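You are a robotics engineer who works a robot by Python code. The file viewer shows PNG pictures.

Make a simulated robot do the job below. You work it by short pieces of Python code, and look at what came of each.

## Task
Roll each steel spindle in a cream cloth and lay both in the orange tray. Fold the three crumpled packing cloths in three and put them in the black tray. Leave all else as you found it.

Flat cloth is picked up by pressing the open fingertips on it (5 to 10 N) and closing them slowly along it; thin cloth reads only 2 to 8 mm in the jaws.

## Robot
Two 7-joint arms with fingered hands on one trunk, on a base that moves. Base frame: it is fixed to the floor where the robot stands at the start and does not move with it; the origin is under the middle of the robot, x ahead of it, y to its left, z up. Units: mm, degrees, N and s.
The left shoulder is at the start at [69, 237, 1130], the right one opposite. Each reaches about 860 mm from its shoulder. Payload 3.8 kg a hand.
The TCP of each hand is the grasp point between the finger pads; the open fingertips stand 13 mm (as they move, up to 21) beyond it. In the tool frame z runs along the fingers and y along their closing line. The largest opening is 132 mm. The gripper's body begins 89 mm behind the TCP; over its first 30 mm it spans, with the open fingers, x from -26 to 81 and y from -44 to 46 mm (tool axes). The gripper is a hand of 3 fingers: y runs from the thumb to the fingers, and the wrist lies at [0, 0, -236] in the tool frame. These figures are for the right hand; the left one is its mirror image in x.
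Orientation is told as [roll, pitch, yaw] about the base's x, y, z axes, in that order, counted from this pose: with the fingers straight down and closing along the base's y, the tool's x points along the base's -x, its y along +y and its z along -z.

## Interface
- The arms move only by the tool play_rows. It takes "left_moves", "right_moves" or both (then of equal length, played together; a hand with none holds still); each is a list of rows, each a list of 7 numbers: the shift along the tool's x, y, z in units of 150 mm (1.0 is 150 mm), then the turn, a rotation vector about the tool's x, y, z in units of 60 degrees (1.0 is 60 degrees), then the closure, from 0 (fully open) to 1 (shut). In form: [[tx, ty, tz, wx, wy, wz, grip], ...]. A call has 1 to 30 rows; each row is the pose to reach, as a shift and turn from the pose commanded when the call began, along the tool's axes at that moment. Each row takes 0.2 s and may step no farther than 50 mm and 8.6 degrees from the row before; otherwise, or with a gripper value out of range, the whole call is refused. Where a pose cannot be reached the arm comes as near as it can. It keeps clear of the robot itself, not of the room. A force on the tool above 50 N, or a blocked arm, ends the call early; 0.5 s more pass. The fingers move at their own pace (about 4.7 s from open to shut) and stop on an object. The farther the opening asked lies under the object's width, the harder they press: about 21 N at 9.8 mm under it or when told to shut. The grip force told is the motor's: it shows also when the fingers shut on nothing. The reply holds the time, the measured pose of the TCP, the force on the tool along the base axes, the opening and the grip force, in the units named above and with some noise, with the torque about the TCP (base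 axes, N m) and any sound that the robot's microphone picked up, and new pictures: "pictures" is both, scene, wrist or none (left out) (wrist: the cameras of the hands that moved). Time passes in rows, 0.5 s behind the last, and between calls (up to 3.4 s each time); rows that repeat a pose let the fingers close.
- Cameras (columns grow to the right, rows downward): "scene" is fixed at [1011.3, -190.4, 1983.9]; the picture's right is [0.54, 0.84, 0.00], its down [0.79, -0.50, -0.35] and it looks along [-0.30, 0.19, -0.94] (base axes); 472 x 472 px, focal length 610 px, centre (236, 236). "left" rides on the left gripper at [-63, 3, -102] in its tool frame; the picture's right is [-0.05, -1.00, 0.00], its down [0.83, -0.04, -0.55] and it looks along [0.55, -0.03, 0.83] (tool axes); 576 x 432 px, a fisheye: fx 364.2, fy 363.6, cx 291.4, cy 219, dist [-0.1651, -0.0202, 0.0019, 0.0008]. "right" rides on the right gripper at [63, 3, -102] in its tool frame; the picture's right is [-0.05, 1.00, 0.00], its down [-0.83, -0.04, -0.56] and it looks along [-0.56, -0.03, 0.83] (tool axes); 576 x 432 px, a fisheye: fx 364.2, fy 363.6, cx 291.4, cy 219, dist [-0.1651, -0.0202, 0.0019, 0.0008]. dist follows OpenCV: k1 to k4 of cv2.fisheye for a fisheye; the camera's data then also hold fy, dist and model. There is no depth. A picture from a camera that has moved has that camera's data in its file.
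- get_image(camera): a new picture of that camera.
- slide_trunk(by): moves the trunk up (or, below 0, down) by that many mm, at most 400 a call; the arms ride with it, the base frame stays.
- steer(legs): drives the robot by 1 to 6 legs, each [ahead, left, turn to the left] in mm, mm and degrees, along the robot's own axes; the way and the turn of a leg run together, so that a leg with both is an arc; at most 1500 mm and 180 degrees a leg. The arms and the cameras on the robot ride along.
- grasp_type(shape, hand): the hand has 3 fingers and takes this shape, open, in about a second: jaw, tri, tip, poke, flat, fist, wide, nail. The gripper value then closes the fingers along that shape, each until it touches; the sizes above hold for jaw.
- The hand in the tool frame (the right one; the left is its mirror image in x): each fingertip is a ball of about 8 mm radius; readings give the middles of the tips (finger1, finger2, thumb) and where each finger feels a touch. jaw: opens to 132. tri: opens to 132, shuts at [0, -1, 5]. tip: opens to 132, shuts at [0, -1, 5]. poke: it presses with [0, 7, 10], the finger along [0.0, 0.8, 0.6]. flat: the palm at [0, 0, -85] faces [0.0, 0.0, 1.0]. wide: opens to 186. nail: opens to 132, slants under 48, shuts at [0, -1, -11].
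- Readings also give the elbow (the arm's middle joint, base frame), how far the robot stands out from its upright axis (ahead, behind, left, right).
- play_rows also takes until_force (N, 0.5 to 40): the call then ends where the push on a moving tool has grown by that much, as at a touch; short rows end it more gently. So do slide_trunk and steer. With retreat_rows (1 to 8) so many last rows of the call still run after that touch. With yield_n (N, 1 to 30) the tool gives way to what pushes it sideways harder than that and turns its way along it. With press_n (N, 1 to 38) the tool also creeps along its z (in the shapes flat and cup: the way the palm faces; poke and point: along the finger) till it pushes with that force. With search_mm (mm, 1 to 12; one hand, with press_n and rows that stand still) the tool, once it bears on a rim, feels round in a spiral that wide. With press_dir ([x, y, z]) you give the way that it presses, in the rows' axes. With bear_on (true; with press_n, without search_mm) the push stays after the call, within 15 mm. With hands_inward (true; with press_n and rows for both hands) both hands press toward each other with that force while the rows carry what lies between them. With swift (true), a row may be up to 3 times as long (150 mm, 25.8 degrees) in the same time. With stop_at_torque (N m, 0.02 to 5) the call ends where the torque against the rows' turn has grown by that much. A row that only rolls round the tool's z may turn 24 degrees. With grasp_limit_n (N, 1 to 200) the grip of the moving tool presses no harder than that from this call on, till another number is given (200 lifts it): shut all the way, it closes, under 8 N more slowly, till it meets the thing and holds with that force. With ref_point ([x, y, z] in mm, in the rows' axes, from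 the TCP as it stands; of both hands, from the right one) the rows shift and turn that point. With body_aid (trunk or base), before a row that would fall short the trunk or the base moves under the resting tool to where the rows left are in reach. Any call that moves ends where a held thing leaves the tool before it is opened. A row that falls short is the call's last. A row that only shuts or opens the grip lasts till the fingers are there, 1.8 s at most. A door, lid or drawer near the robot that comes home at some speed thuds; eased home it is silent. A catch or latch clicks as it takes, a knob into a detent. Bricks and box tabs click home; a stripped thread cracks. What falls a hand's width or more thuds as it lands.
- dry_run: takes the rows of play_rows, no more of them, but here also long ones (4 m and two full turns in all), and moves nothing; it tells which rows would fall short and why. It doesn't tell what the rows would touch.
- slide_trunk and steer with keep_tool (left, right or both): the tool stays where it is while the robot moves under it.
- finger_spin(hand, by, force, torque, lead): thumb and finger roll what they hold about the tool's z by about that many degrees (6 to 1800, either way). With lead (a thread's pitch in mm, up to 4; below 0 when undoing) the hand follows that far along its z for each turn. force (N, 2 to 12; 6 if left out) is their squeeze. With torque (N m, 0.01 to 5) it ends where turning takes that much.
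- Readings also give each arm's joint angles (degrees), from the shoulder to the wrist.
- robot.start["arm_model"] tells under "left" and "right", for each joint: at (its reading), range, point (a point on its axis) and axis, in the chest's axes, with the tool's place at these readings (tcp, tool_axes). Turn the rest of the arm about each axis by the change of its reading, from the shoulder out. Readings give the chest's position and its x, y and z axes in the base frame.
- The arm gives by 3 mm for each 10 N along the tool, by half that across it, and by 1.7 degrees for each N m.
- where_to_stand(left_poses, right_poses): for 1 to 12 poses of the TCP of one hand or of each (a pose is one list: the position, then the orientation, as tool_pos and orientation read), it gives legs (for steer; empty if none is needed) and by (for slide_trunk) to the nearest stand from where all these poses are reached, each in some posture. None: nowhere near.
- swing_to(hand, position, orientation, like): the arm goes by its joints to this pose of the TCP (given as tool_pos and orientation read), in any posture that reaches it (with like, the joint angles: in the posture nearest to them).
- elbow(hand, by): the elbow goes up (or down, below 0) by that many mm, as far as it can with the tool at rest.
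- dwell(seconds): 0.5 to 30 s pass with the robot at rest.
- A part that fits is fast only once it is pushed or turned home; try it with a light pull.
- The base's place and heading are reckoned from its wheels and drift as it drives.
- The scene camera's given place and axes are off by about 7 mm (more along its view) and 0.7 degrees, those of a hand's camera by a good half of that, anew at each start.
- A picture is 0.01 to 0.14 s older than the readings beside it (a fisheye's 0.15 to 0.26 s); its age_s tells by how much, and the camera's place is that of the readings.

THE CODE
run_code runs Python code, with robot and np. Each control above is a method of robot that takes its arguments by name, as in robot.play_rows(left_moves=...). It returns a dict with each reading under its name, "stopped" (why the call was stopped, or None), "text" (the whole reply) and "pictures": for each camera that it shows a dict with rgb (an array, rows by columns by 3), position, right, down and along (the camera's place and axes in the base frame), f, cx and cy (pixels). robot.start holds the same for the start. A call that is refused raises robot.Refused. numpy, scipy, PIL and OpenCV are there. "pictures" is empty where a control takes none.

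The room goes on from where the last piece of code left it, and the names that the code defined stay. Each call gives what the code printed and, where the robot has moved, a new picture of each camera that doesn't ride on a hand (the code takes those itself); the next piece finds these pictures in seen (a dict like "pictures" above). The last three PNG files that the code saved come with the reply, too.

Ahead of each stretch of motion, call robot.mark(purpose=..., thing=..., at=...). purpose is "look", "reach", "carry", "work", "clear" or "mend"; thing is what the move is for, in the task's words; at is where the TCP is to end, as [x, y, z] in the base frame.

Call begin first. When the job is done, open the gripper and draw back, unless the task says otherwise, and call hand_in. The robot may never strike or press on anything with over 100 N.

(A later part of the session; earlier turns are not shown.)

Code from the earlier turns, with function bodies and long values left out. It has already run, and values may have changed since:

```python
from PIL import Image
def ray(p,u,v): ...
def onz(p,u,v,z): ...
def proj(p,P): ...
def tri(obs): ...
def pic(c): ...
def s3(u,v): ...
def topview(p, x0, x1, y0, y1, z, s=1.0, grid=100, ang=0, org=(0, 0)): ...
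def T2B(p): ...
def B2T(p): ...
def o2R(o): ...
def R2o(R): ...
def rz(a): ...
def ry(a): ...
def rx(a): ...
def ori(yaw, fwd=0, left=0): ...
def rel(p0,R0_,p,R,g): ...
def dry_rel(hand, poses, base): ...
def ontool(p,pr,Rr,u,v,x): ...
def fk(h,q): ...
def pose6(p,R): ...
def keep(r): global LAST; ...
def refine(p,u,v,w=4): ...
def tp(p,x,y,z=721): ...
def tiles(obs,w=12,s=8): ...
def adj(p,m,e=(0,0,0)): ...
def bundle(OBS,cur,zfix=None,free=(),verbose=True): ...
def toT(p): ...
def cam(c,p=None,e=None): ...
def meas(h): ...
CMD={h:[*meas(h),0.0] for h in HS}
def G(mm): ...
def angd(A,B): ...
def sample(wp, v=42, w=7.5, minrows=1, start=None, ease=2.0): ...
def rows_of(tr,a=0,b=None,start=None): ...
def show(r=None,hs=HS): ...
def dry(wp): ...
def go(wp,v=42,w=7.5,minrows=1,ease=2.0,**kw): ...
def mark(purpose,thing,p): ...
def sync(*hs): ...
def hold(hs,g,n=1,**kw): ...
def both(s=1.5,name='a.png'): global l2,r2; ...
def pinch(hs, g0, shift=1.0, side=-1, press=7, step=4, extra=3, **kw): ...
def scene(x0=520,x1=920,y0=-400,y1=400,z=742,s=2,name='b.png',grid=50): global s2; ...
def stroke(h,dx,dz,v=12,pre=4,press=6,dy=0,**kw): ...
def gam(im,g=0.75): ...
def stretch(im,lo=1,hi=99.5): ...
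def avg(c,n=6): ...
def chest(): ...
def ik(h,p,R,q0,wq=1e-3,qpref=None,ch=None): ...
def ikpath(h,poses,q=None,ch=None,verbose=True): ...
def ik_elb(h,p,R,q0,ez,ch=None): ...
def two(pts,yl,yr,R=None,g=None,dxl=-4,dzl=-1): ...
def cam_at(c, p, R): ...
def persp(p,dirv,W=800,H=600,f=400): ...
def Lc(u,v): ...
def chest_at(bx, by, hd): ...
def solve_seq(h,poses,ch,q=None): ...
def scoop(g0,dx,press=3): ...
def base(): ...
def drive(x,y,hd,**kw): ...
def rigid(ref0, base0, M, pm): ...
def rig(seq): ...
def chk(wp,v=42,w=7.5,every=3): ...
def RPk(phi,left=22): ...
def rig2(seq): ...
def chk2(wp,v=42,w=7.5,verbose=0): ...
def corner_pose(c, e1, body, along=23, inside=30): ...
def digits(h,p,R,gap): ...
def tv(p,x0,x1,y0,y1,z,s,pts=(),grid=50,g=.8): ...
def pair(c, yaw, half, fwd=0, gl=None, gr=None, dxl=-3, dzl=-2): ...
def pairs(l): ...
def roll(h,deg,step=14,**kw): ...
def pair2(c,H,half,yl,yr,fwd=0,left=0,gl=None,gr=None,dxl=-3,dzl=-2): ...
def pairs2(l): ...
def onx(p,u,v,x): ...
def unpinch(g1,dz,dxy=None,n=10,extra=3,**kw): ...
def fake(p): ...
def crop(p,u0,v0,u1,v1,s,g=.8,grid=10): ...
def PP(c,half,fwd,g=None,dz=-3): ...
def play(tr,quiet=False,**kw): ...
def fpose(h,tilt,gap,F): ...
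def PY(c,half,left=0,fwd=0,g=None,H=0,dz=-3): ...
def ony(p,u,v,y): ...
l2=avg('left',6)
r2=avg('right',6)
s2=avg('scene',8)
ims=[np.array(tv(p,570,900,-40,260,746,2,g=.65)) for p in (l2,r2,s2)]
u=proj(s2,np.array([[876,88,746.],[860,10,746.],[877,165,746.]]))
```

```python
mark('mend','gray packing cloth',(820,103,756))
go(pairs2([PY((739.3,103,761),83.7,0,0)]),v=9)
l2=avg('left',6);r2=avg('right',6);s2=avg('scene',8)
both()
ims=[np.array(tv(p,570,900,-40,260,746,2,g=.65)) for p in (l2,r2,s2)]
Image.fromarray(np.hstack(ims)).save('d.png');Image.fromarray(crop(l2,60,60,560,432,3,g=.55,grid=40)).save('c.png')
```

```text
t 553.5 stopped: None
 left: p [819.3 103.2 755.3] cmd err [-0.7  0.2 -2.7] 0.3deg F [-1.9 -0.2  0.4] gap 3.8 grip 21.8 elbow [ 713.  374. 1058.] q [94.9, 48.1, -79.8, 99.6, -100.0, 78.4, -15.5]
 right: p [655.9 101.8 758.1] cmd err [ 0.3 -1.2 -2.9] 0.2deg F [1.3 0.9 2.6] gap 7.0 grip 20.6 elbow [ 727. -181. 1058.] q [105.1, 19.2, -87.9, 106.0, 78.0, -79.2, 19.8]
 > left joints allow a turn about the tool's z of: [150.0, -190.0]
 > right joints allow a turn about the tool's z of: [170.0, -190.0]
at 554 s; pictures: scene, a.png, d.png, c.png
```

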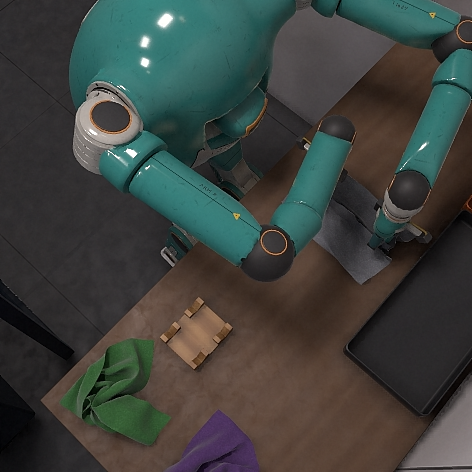

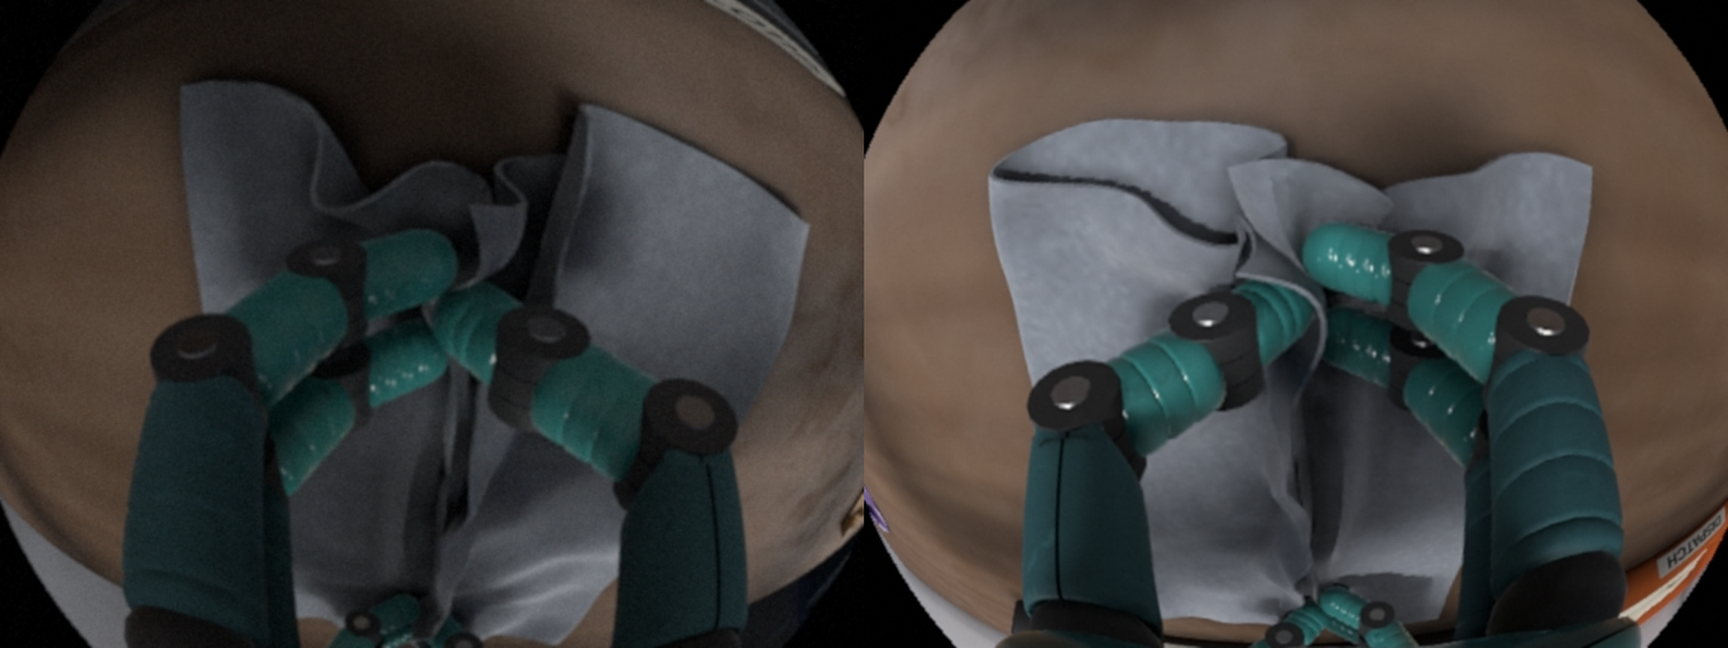

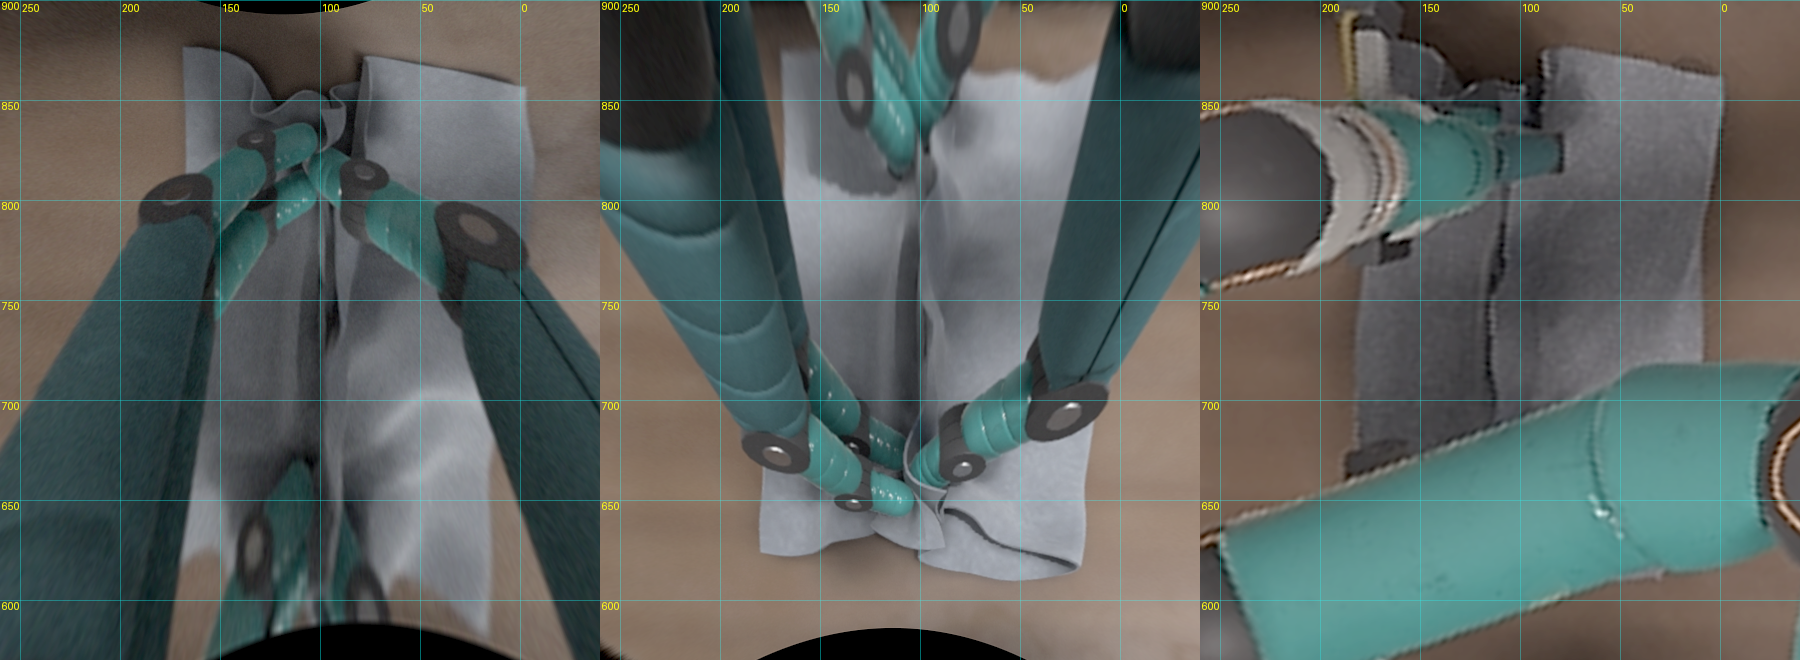

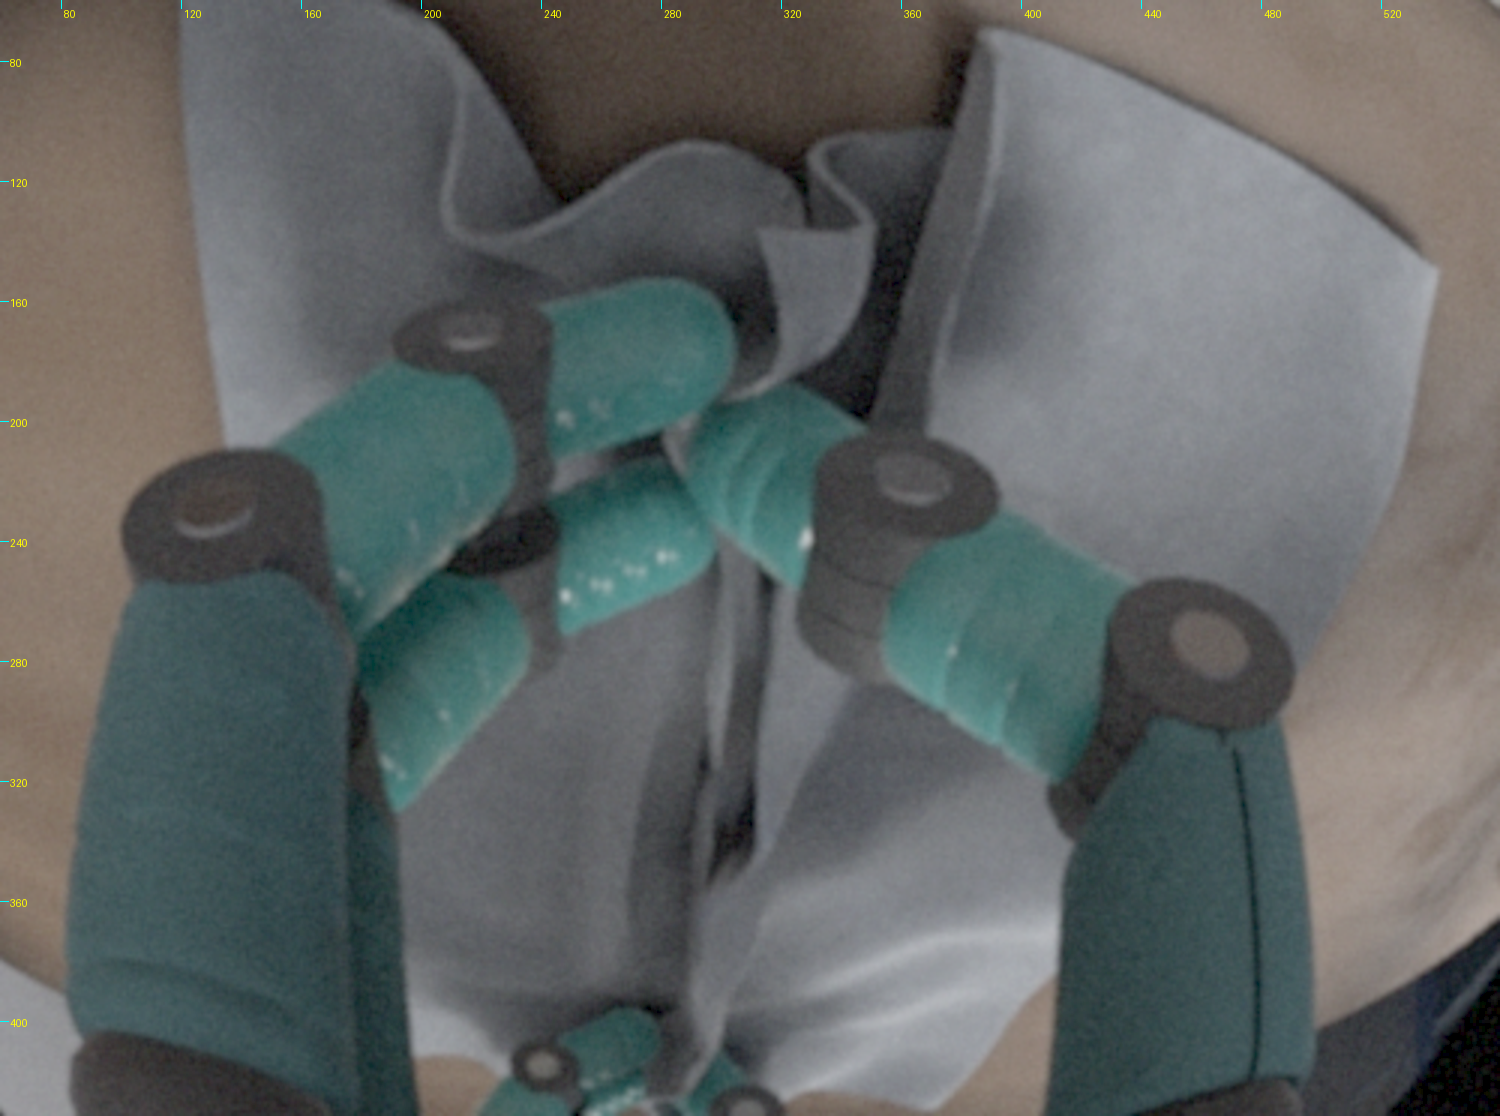

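```python
p0=CMD['left'][0].copy();R=ori(0,0,0.5)
tr=[(p0+[-2,1,0],R,G(13))]*3
st={'left':list(tr[-1])}
tr+=sample({'left':[(p0+[-3,1,30],R,G(13)),((815,95,793),R,G(38))]},v=[12,3],start=st)['left']
play({'left':tr})
l2=avg('left',6);r2=avg('right',6);s2=avg('scene',8)
both()
pts=digits('left',(815,95,752),R,38)
ims=[np.array(tv(p,720,900,-20,220,746,3.3,pts,g=.65)) for p in (l2,s2)]
Image.fromarray(np.hstack(ims)).save('d.png');Image.fromarray(crop(l2,100,30,520,432,3,g=.55,grid=40)).save('c.png')
```

```text
t 555.9 stopped: None
 left: p [815.7  94.7 790.3] cmd err [ 0.7 -0.3 -2.7] 0.5deg F [-0.2 -0.3 -0.2] gap 37.4 grip 0.1 elbow [ 717.  371. 1075.] q [97.9, 48.4, -77.9, 101.4, -96.9, 82.0, -13.9]
 > left joints allow a turn about the tool's z of: [150.0, -190.0]
at 556 s; pictures: scene, a.png, d.png, c.png
```

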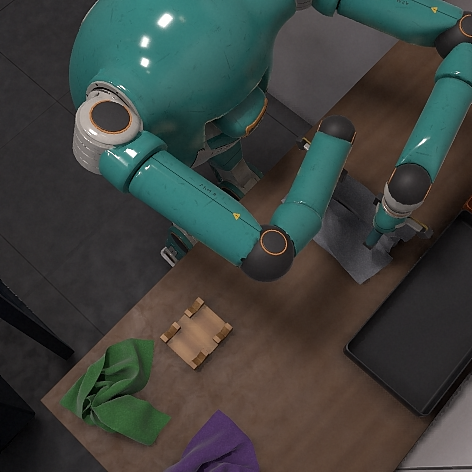

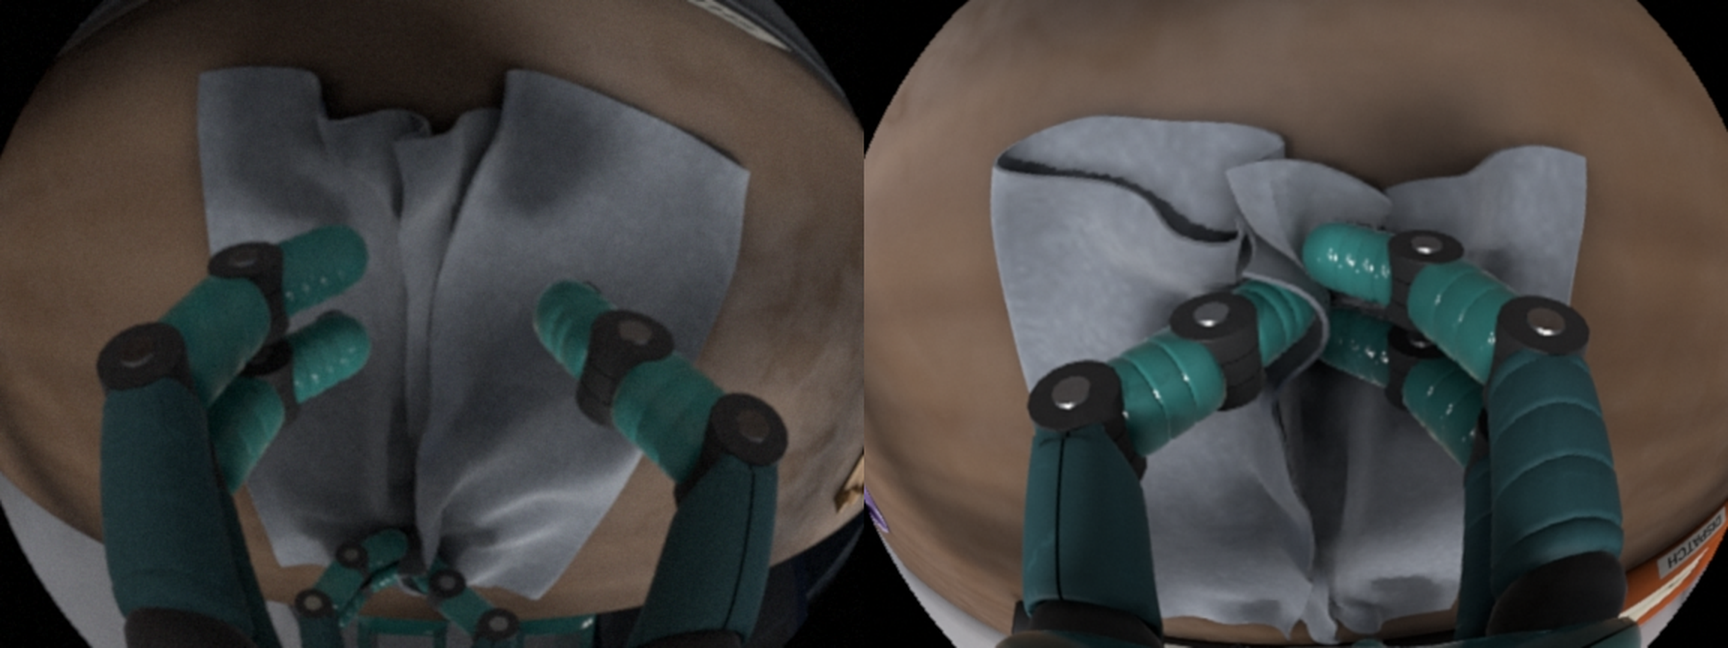

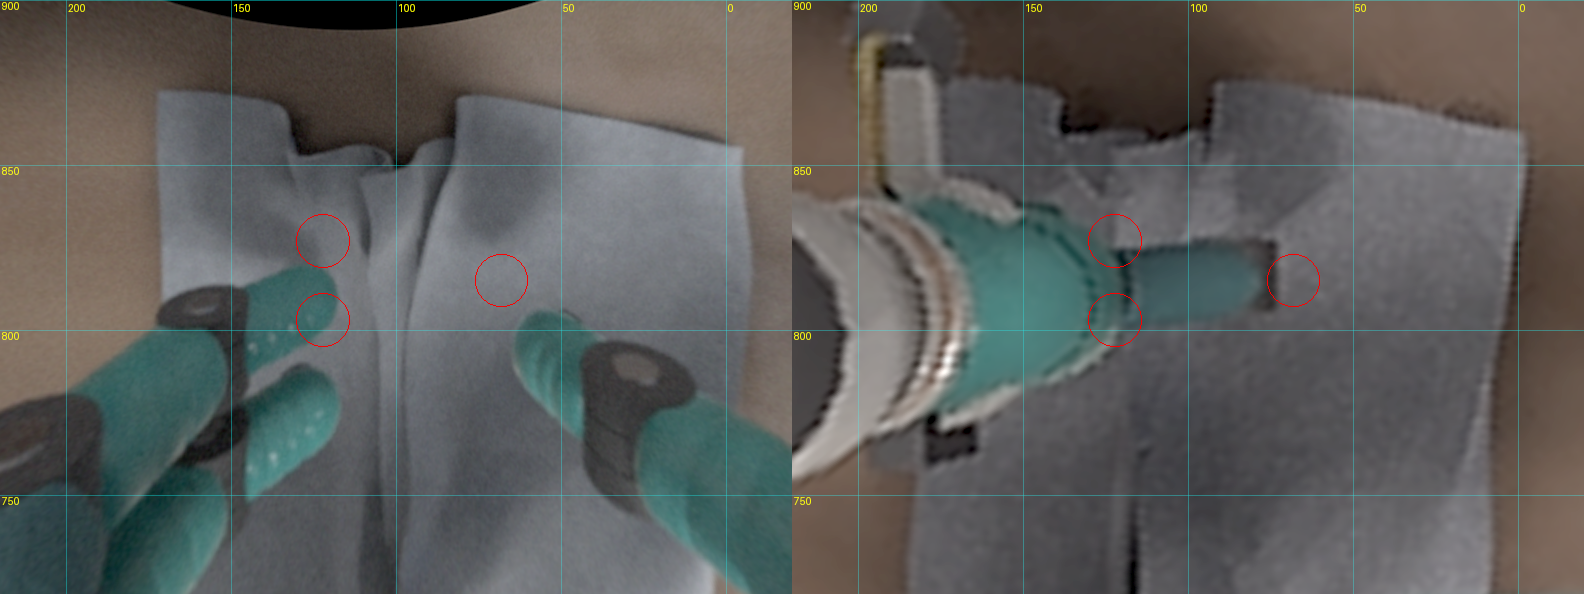

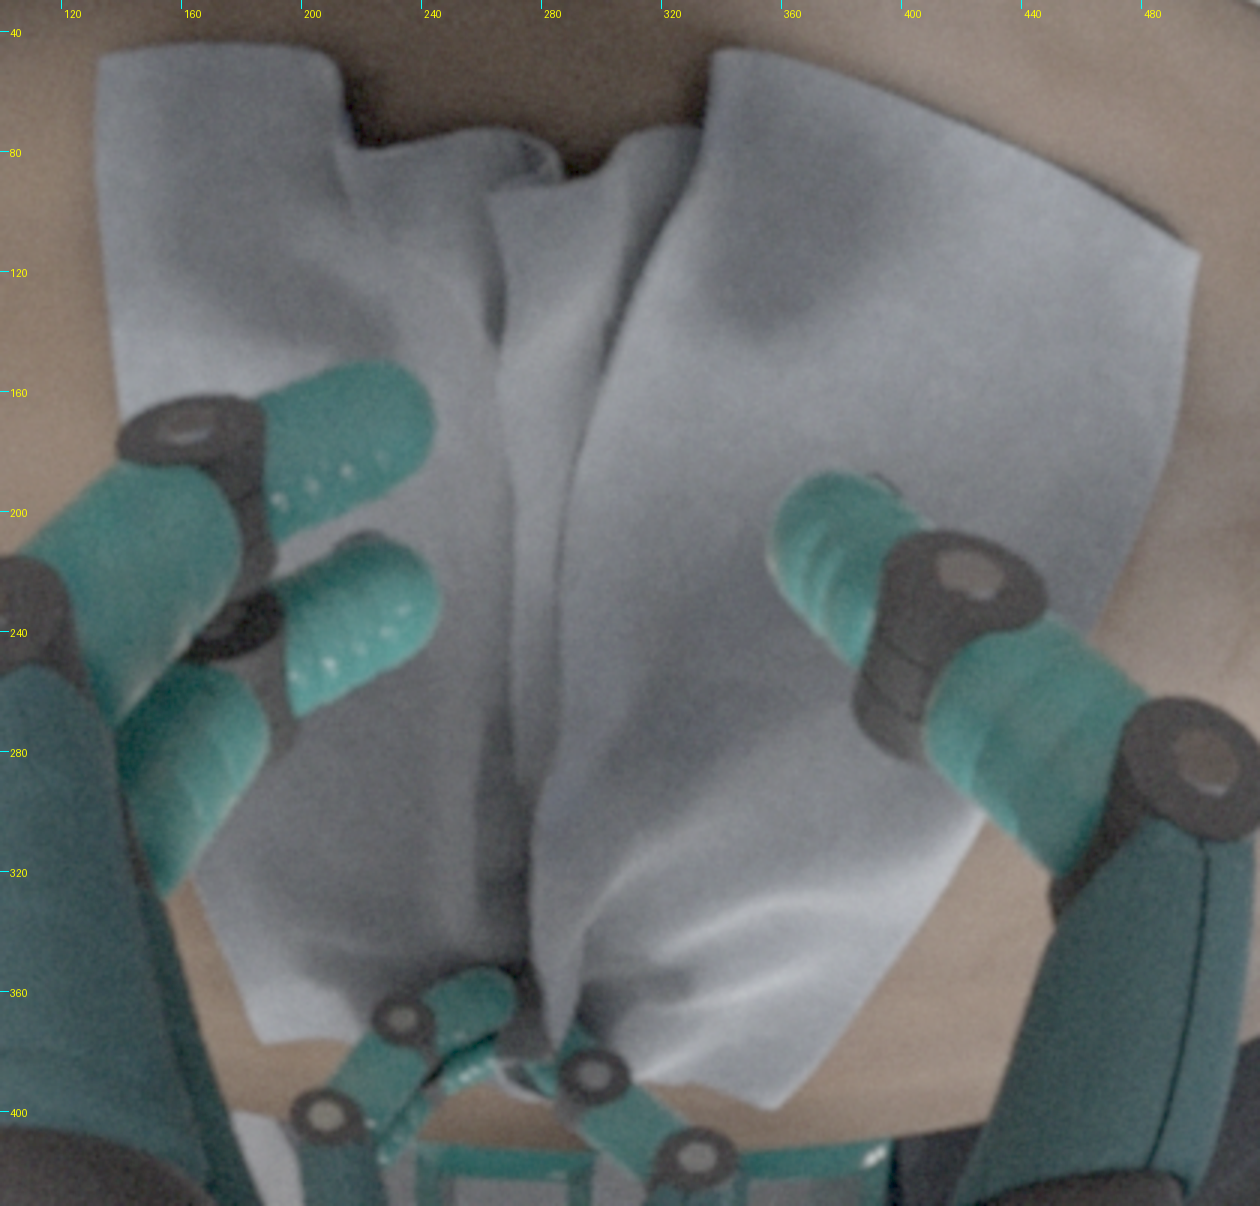

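```python
R=ori(0,0,0)
go({'left':[((812,96,756),R,G(38))]},v=14)
hold('left',G(38),3,press_n=7)
pinch(['left'],38,shift=0.2,side=-1)
l2=avg('left',6);r2=avg('right',6);s2=avg('scene',8)
both()
ims=[np.array(tv(p,570,900,-40,260,746,2,g=.65)) for p in (l2,r2,s2)]
Image.fromarray(np.hstack(ims)).save('d.png');Image.fromarray(crop(l2,60,60,560,432,3,g=.55,grid=40)).save('c.png')
```

```text
t 557.0 stopped: None
 left: p [813.   96.1 753.3] cmd err [ 1.   0.1 -2.7] 0.4deg F [ 0.  -0.3 -0.3] gap 37.4 grip 0.1 elbow [ 714.  370. 1054.] q [94.6, 47.2, -79.7, 100.4, -100.8, 78.7, -13.9]
 > left joints allow a turn about the tool's z of: [160.0, -190.0]
t 557.8 stopped: None
 left: p [812.9  95.9 751.2] cmd err [ 0.9 -0.1 -4.8] 0.4deg F [-0.2 -0.   8.1] gap 38.5 grip 0.1 elbow [ 713.  369. 1053.] q [94.3, 47.1, -79.8, 100.3, -101.2, 78.5, -13.8]
 > left joints allow a turn about the tool's z of: [160.0, -190.0]
t 562.2 stopped: None
 left: p [812.3  92.8 749.9] cmd err [-0.6  0.6 -1.3] 0.1deg F [-0.8  1.2  7.7] gap 10.8 grip 20.9 elbow [ 715.  367. 1051.] q [94.3, 46.5, -79.8, 99.9, -101.3, 78.6, -13.7]
 > left joints allow a turn about the tool's z of: [160.0, -190.0]
at 562 s; pictures: scene, a.png, d.png, c.png
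```

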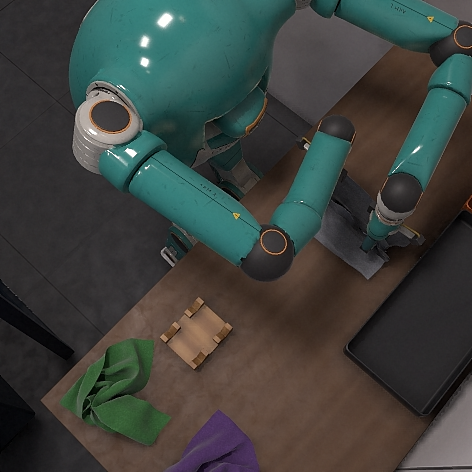

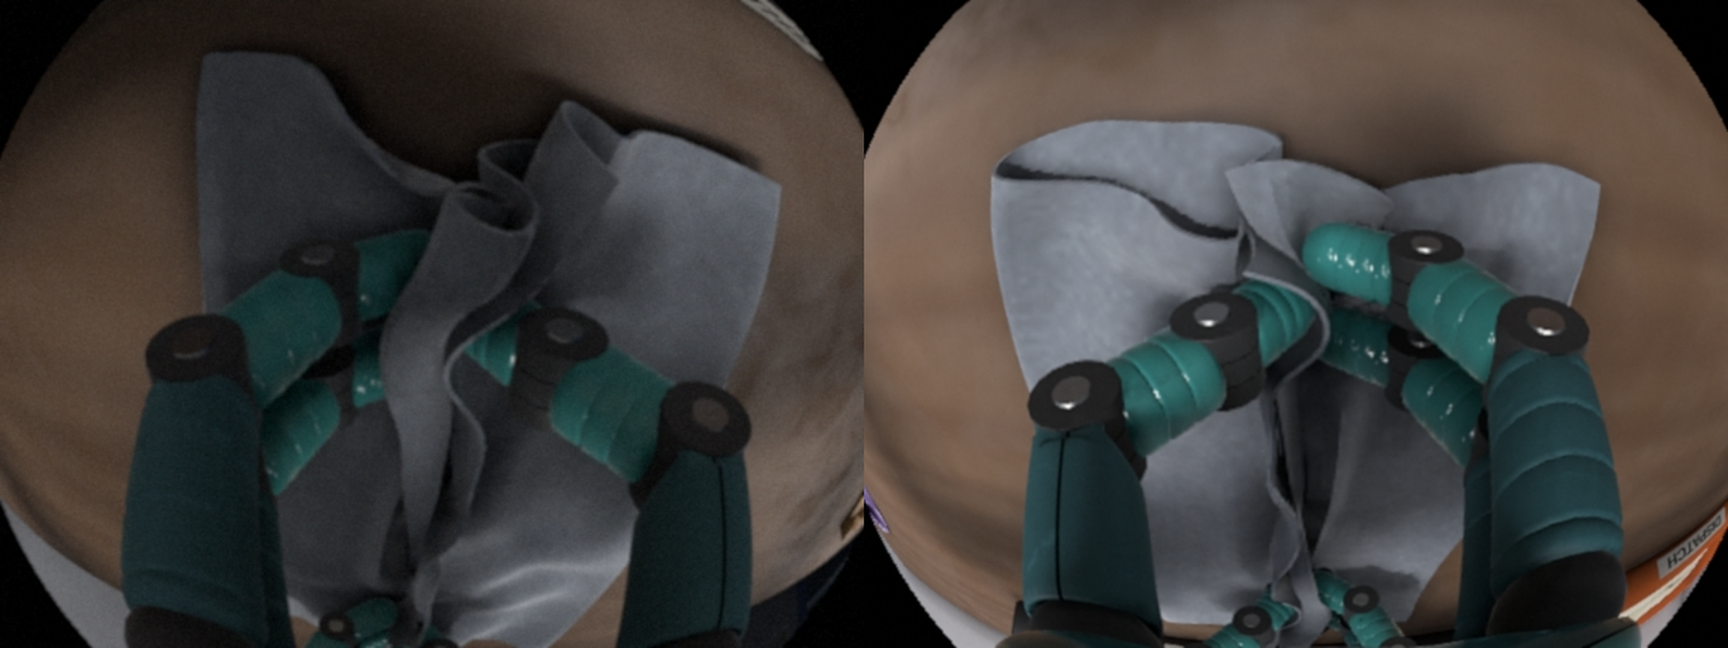

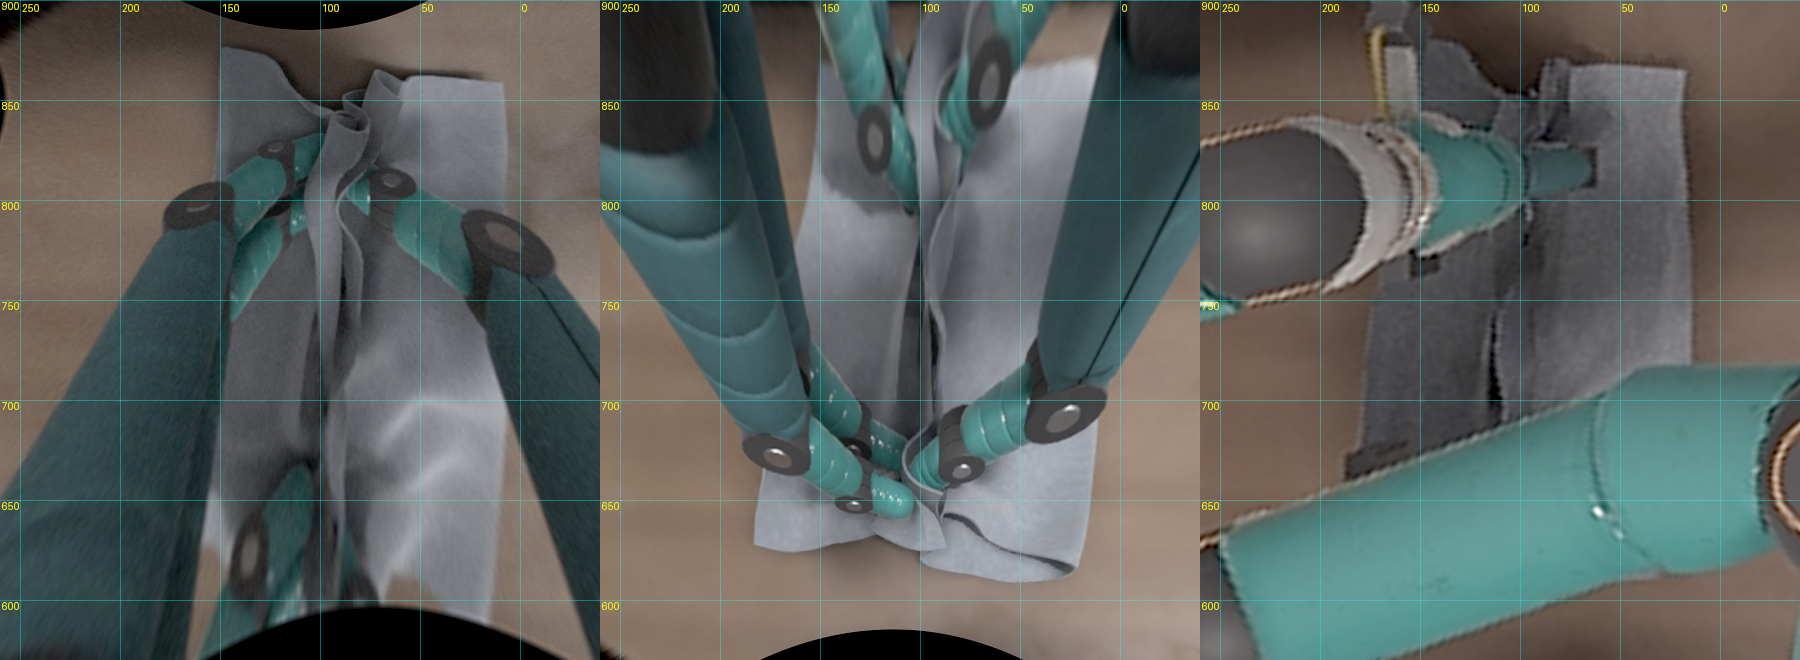

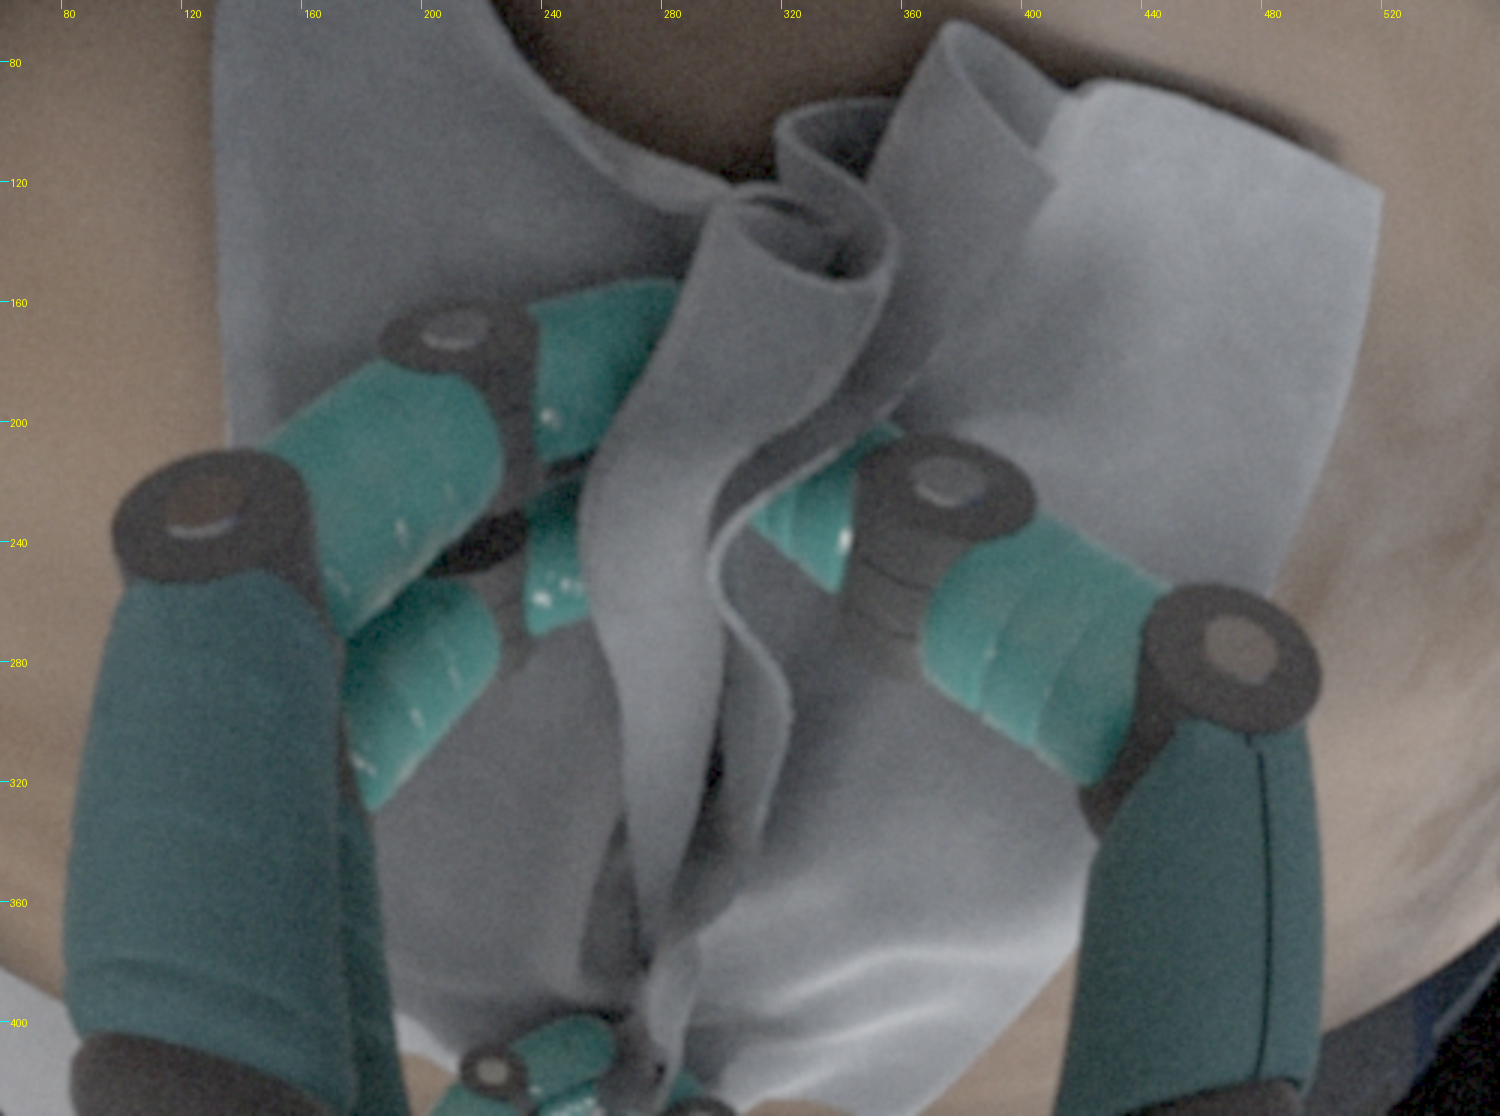

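```python
mark('carry','gray packing cloth',(1002,142,768))
def PH(c,H,half,fwd=0,left=0,g=None,dx=-3,dz=-3): return (c,H,half,H,H,fwd,left,g,g,dx,dz)
wp=pairs2([PH((736,97,810),-2,79,0,0,None,-3,-7),PH((750,93,885),5,79,0,0,None,-3,-10),PH((850,75,915),55,79,6,0,None,-3,-10),PH((960,63,915),90,79,14,0,None,-3,-10),PH((1075,63,890),90,79,24,0,None,-3,-10)])
chk2(wp)
go(wp,v=30,w=6.5)
```

```text
left 19 rows; maxerr 0.0 at 17 margins [ 64.  64.  68.  40.  57.  26. 114.] elbow min [ 706.  318. 1063.] max [ 734.  396. 1134.] q end [ 106.   41.  -74.   59. -107.   70.   45.]
right 19 rows; maxerr 0.0 at 17 margins [55. 43. 61. 33. 71. 25. 35.] elbow min [ 725. -285. 1070.] max [ 733. -183. 1149.] q end [ 114.   23.  -79.   39.   78.  -69. -137.]
t 567.3 stopped: None
 left: p [1072.1  141.7  875.8] cmd err [ 0.1 -0.3 -4.2] 0.1deg F [-0.5 -0.6 -0.7] gap 8.8 grip 20.8 elbow [ 734.  317. 1102.] q [105.1, 40.5, -73.0, 58.6, -107.7, 70.5, 44.8]
 right: p [1075.5  -17.4  886.1] cmd err [ 0.5 -1.4 -3.9] 0.4deg F [ 0.   0.4 -0.1] gap 6.3 grip 20.7 elbow [ 732. -182. 1114.] q [113.0, 22.0, -78.4, 38.4, 77.2, -69.7, -137.4]
 > left joints allow a turn about the tool's z of: [210.0, -130.0]
 > right joints allow a turn about the tool's z of: [310.0, -30.0]
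at 567 s; pictures: scene
```

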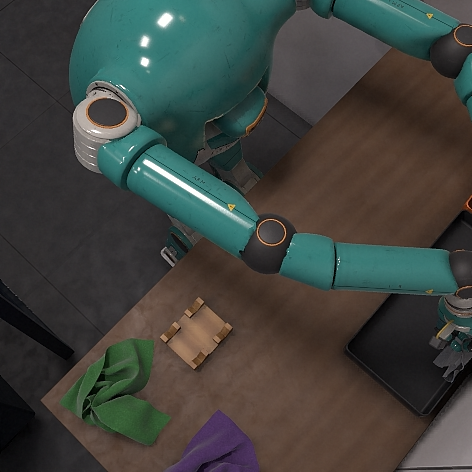

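```python
s2=avg('scene',8);l2=avg('left',4);r2=avg('right',4)
Image.fromarray(np.hstack([crop(l2,150,0,400,300,3,g=.6,grid=20),crop(r2,180,0,430,300,3,g=.7,grid=20)])).save('a.png');Image.fromarray(crop(s2,392,310,472,420,8,g=.6)).save('b.png')
```

```text
at 568 s; pictures: a.png, b.png
```

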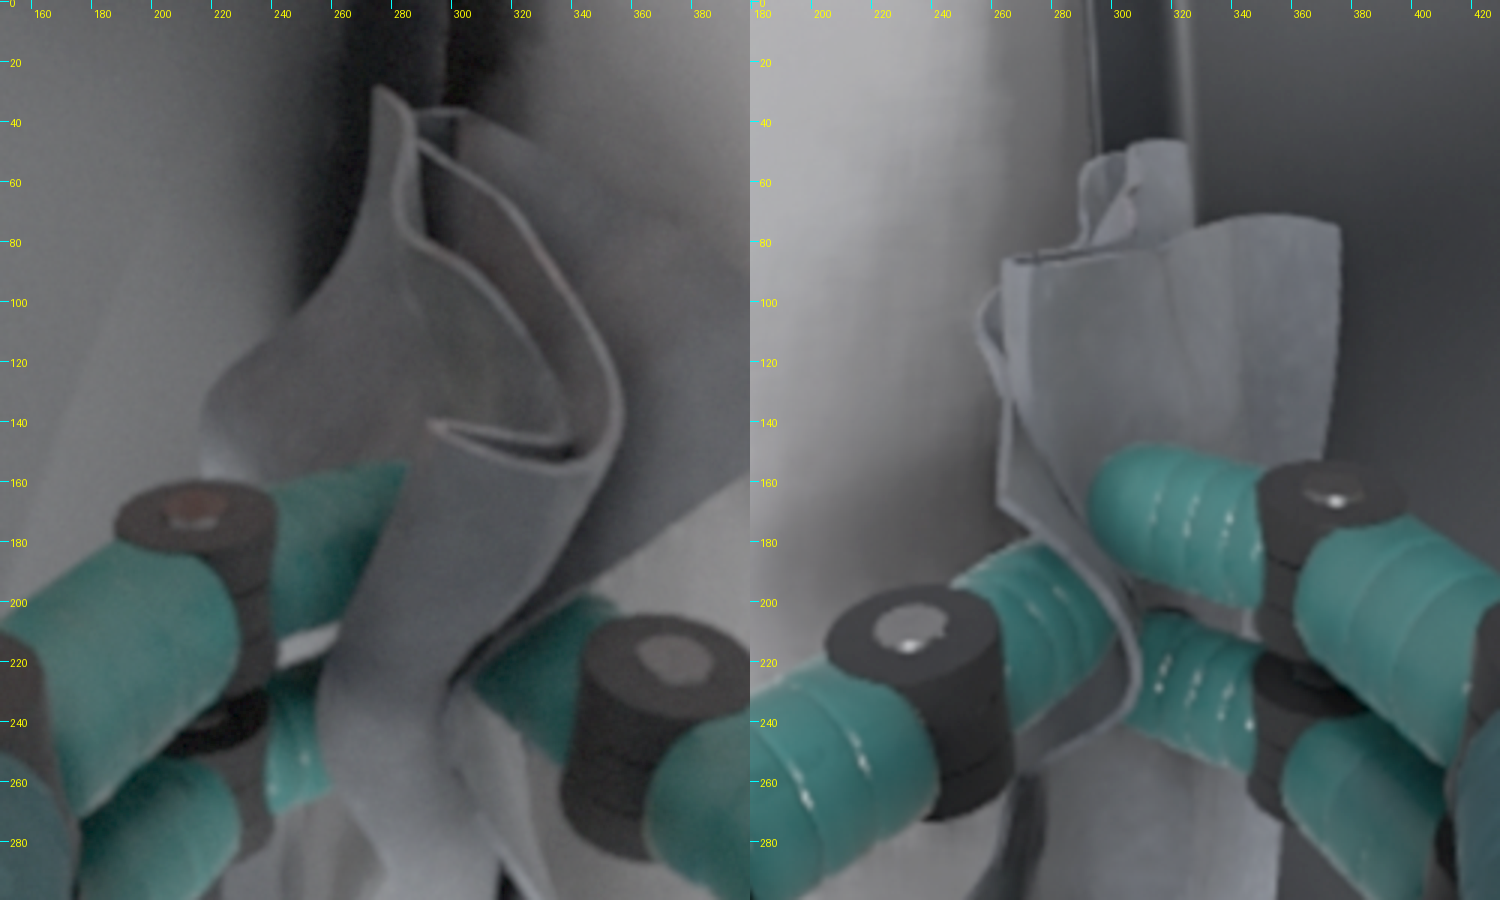

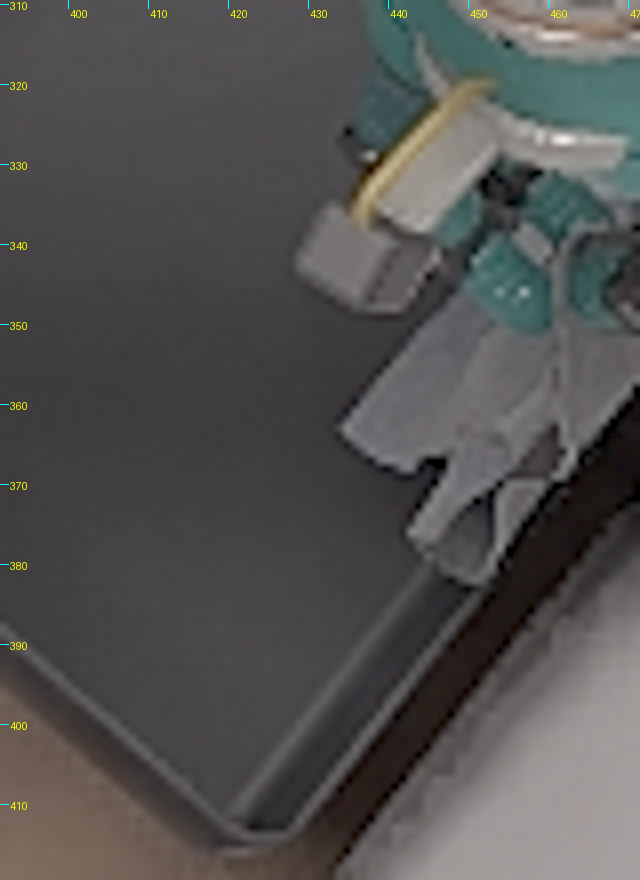

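```python
print(tri([(r2,376,75),(s2,434.2,363)]),tri([(r2,325,47),(s2,442.5,376)]),tri([(r2,292,53),(s2,451,382.3)]),tri([(r2,266,86),(s2,455,367)]))
for nm,uv in [('B',(275,28)),('Bmid',(217,135)),('fold',(288,42))]:
    print(nm,[onz(l2,*uv,z).round(0) for z in (780,800,830)])
```

```text
(array([1065.3,  -49.8,  806.7]), [0.0, 0.0]) (array([1088.8,  -63.6,  817.9]), [1.3, 1.3]) (array([1109.1,  -59.3,  809.9]), [0.6, 0.6]) (array([1088. ,  -55.5,  879. ]), [1.0, 1.0])
B [array([1101.,  202.,  780.]), array([1093.,  203.,  800.]), array([1081.,  204.,  830.])]
Bmid [array([1069.,  139.,  780.]), array([1064.,  146.,  800.]), array([1058.,  157.,  830.])]
fold [array([1109.,  193.,  780.]), array([1100.,  195.,  800.]), array([1087.,  197.,  830.])]
at 568 s; pictures: none, as the robot has not moved
```

```python
wp=pairs2([PH((1071,63,855),90,79,24,0,None,-3,-10),PH((1064,63,829),90,79,24,0,None,-3,-9),PH((1036,63,810),90,79,24,0,None,-1,-7),PH((1006,63,786),90,79,24,0,None,1,-4),PH((991,63,774),90,79,24,0,None,2,-3)])
go(wp,v=13)
both()
l2=avg('left',4);r2=avg('right',4)
a=tv(l2,900,1140,-140,290,750,2,g=.7);b=tv(r2,900,1140,-140,290,750,2,g=.7)
Image.fromarray(np.hstack([np.array(a),np.array(b)])).save('c.png')
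```

```text
t 571.1 stopped: None
 left: p [993.2 141.6 766.9] cmd err [ 0.2 -0.4 -4.1] 0.3deg F [-0.1 -0.5 -0.3] gap 8.8 grip 21.5 elbow [ 714.  368. 1055.] q [94.4, 46.8, -78.7, 81.3, -118.8, 64.3, 64.2]
 right: p [991.2 -18.2 770.1] cmd err [ 0.2 -2.2 -3.9] 0.6deg F [ 0.1  0.5 -0.3] gap 6.3 grip 20.5 elbow [ 729. -251. 1067.] q [102.8, 31.4, -86.1, 70.1, 65.2, -64.5, -111.4]
 > left joints allow a turn about the tool's z of: [240.0, -140.0]
 > right joints allow a turn about the tool's z of: [350.0, -60.0]
at 572 s; pictures: scene, a.png, c.png
```

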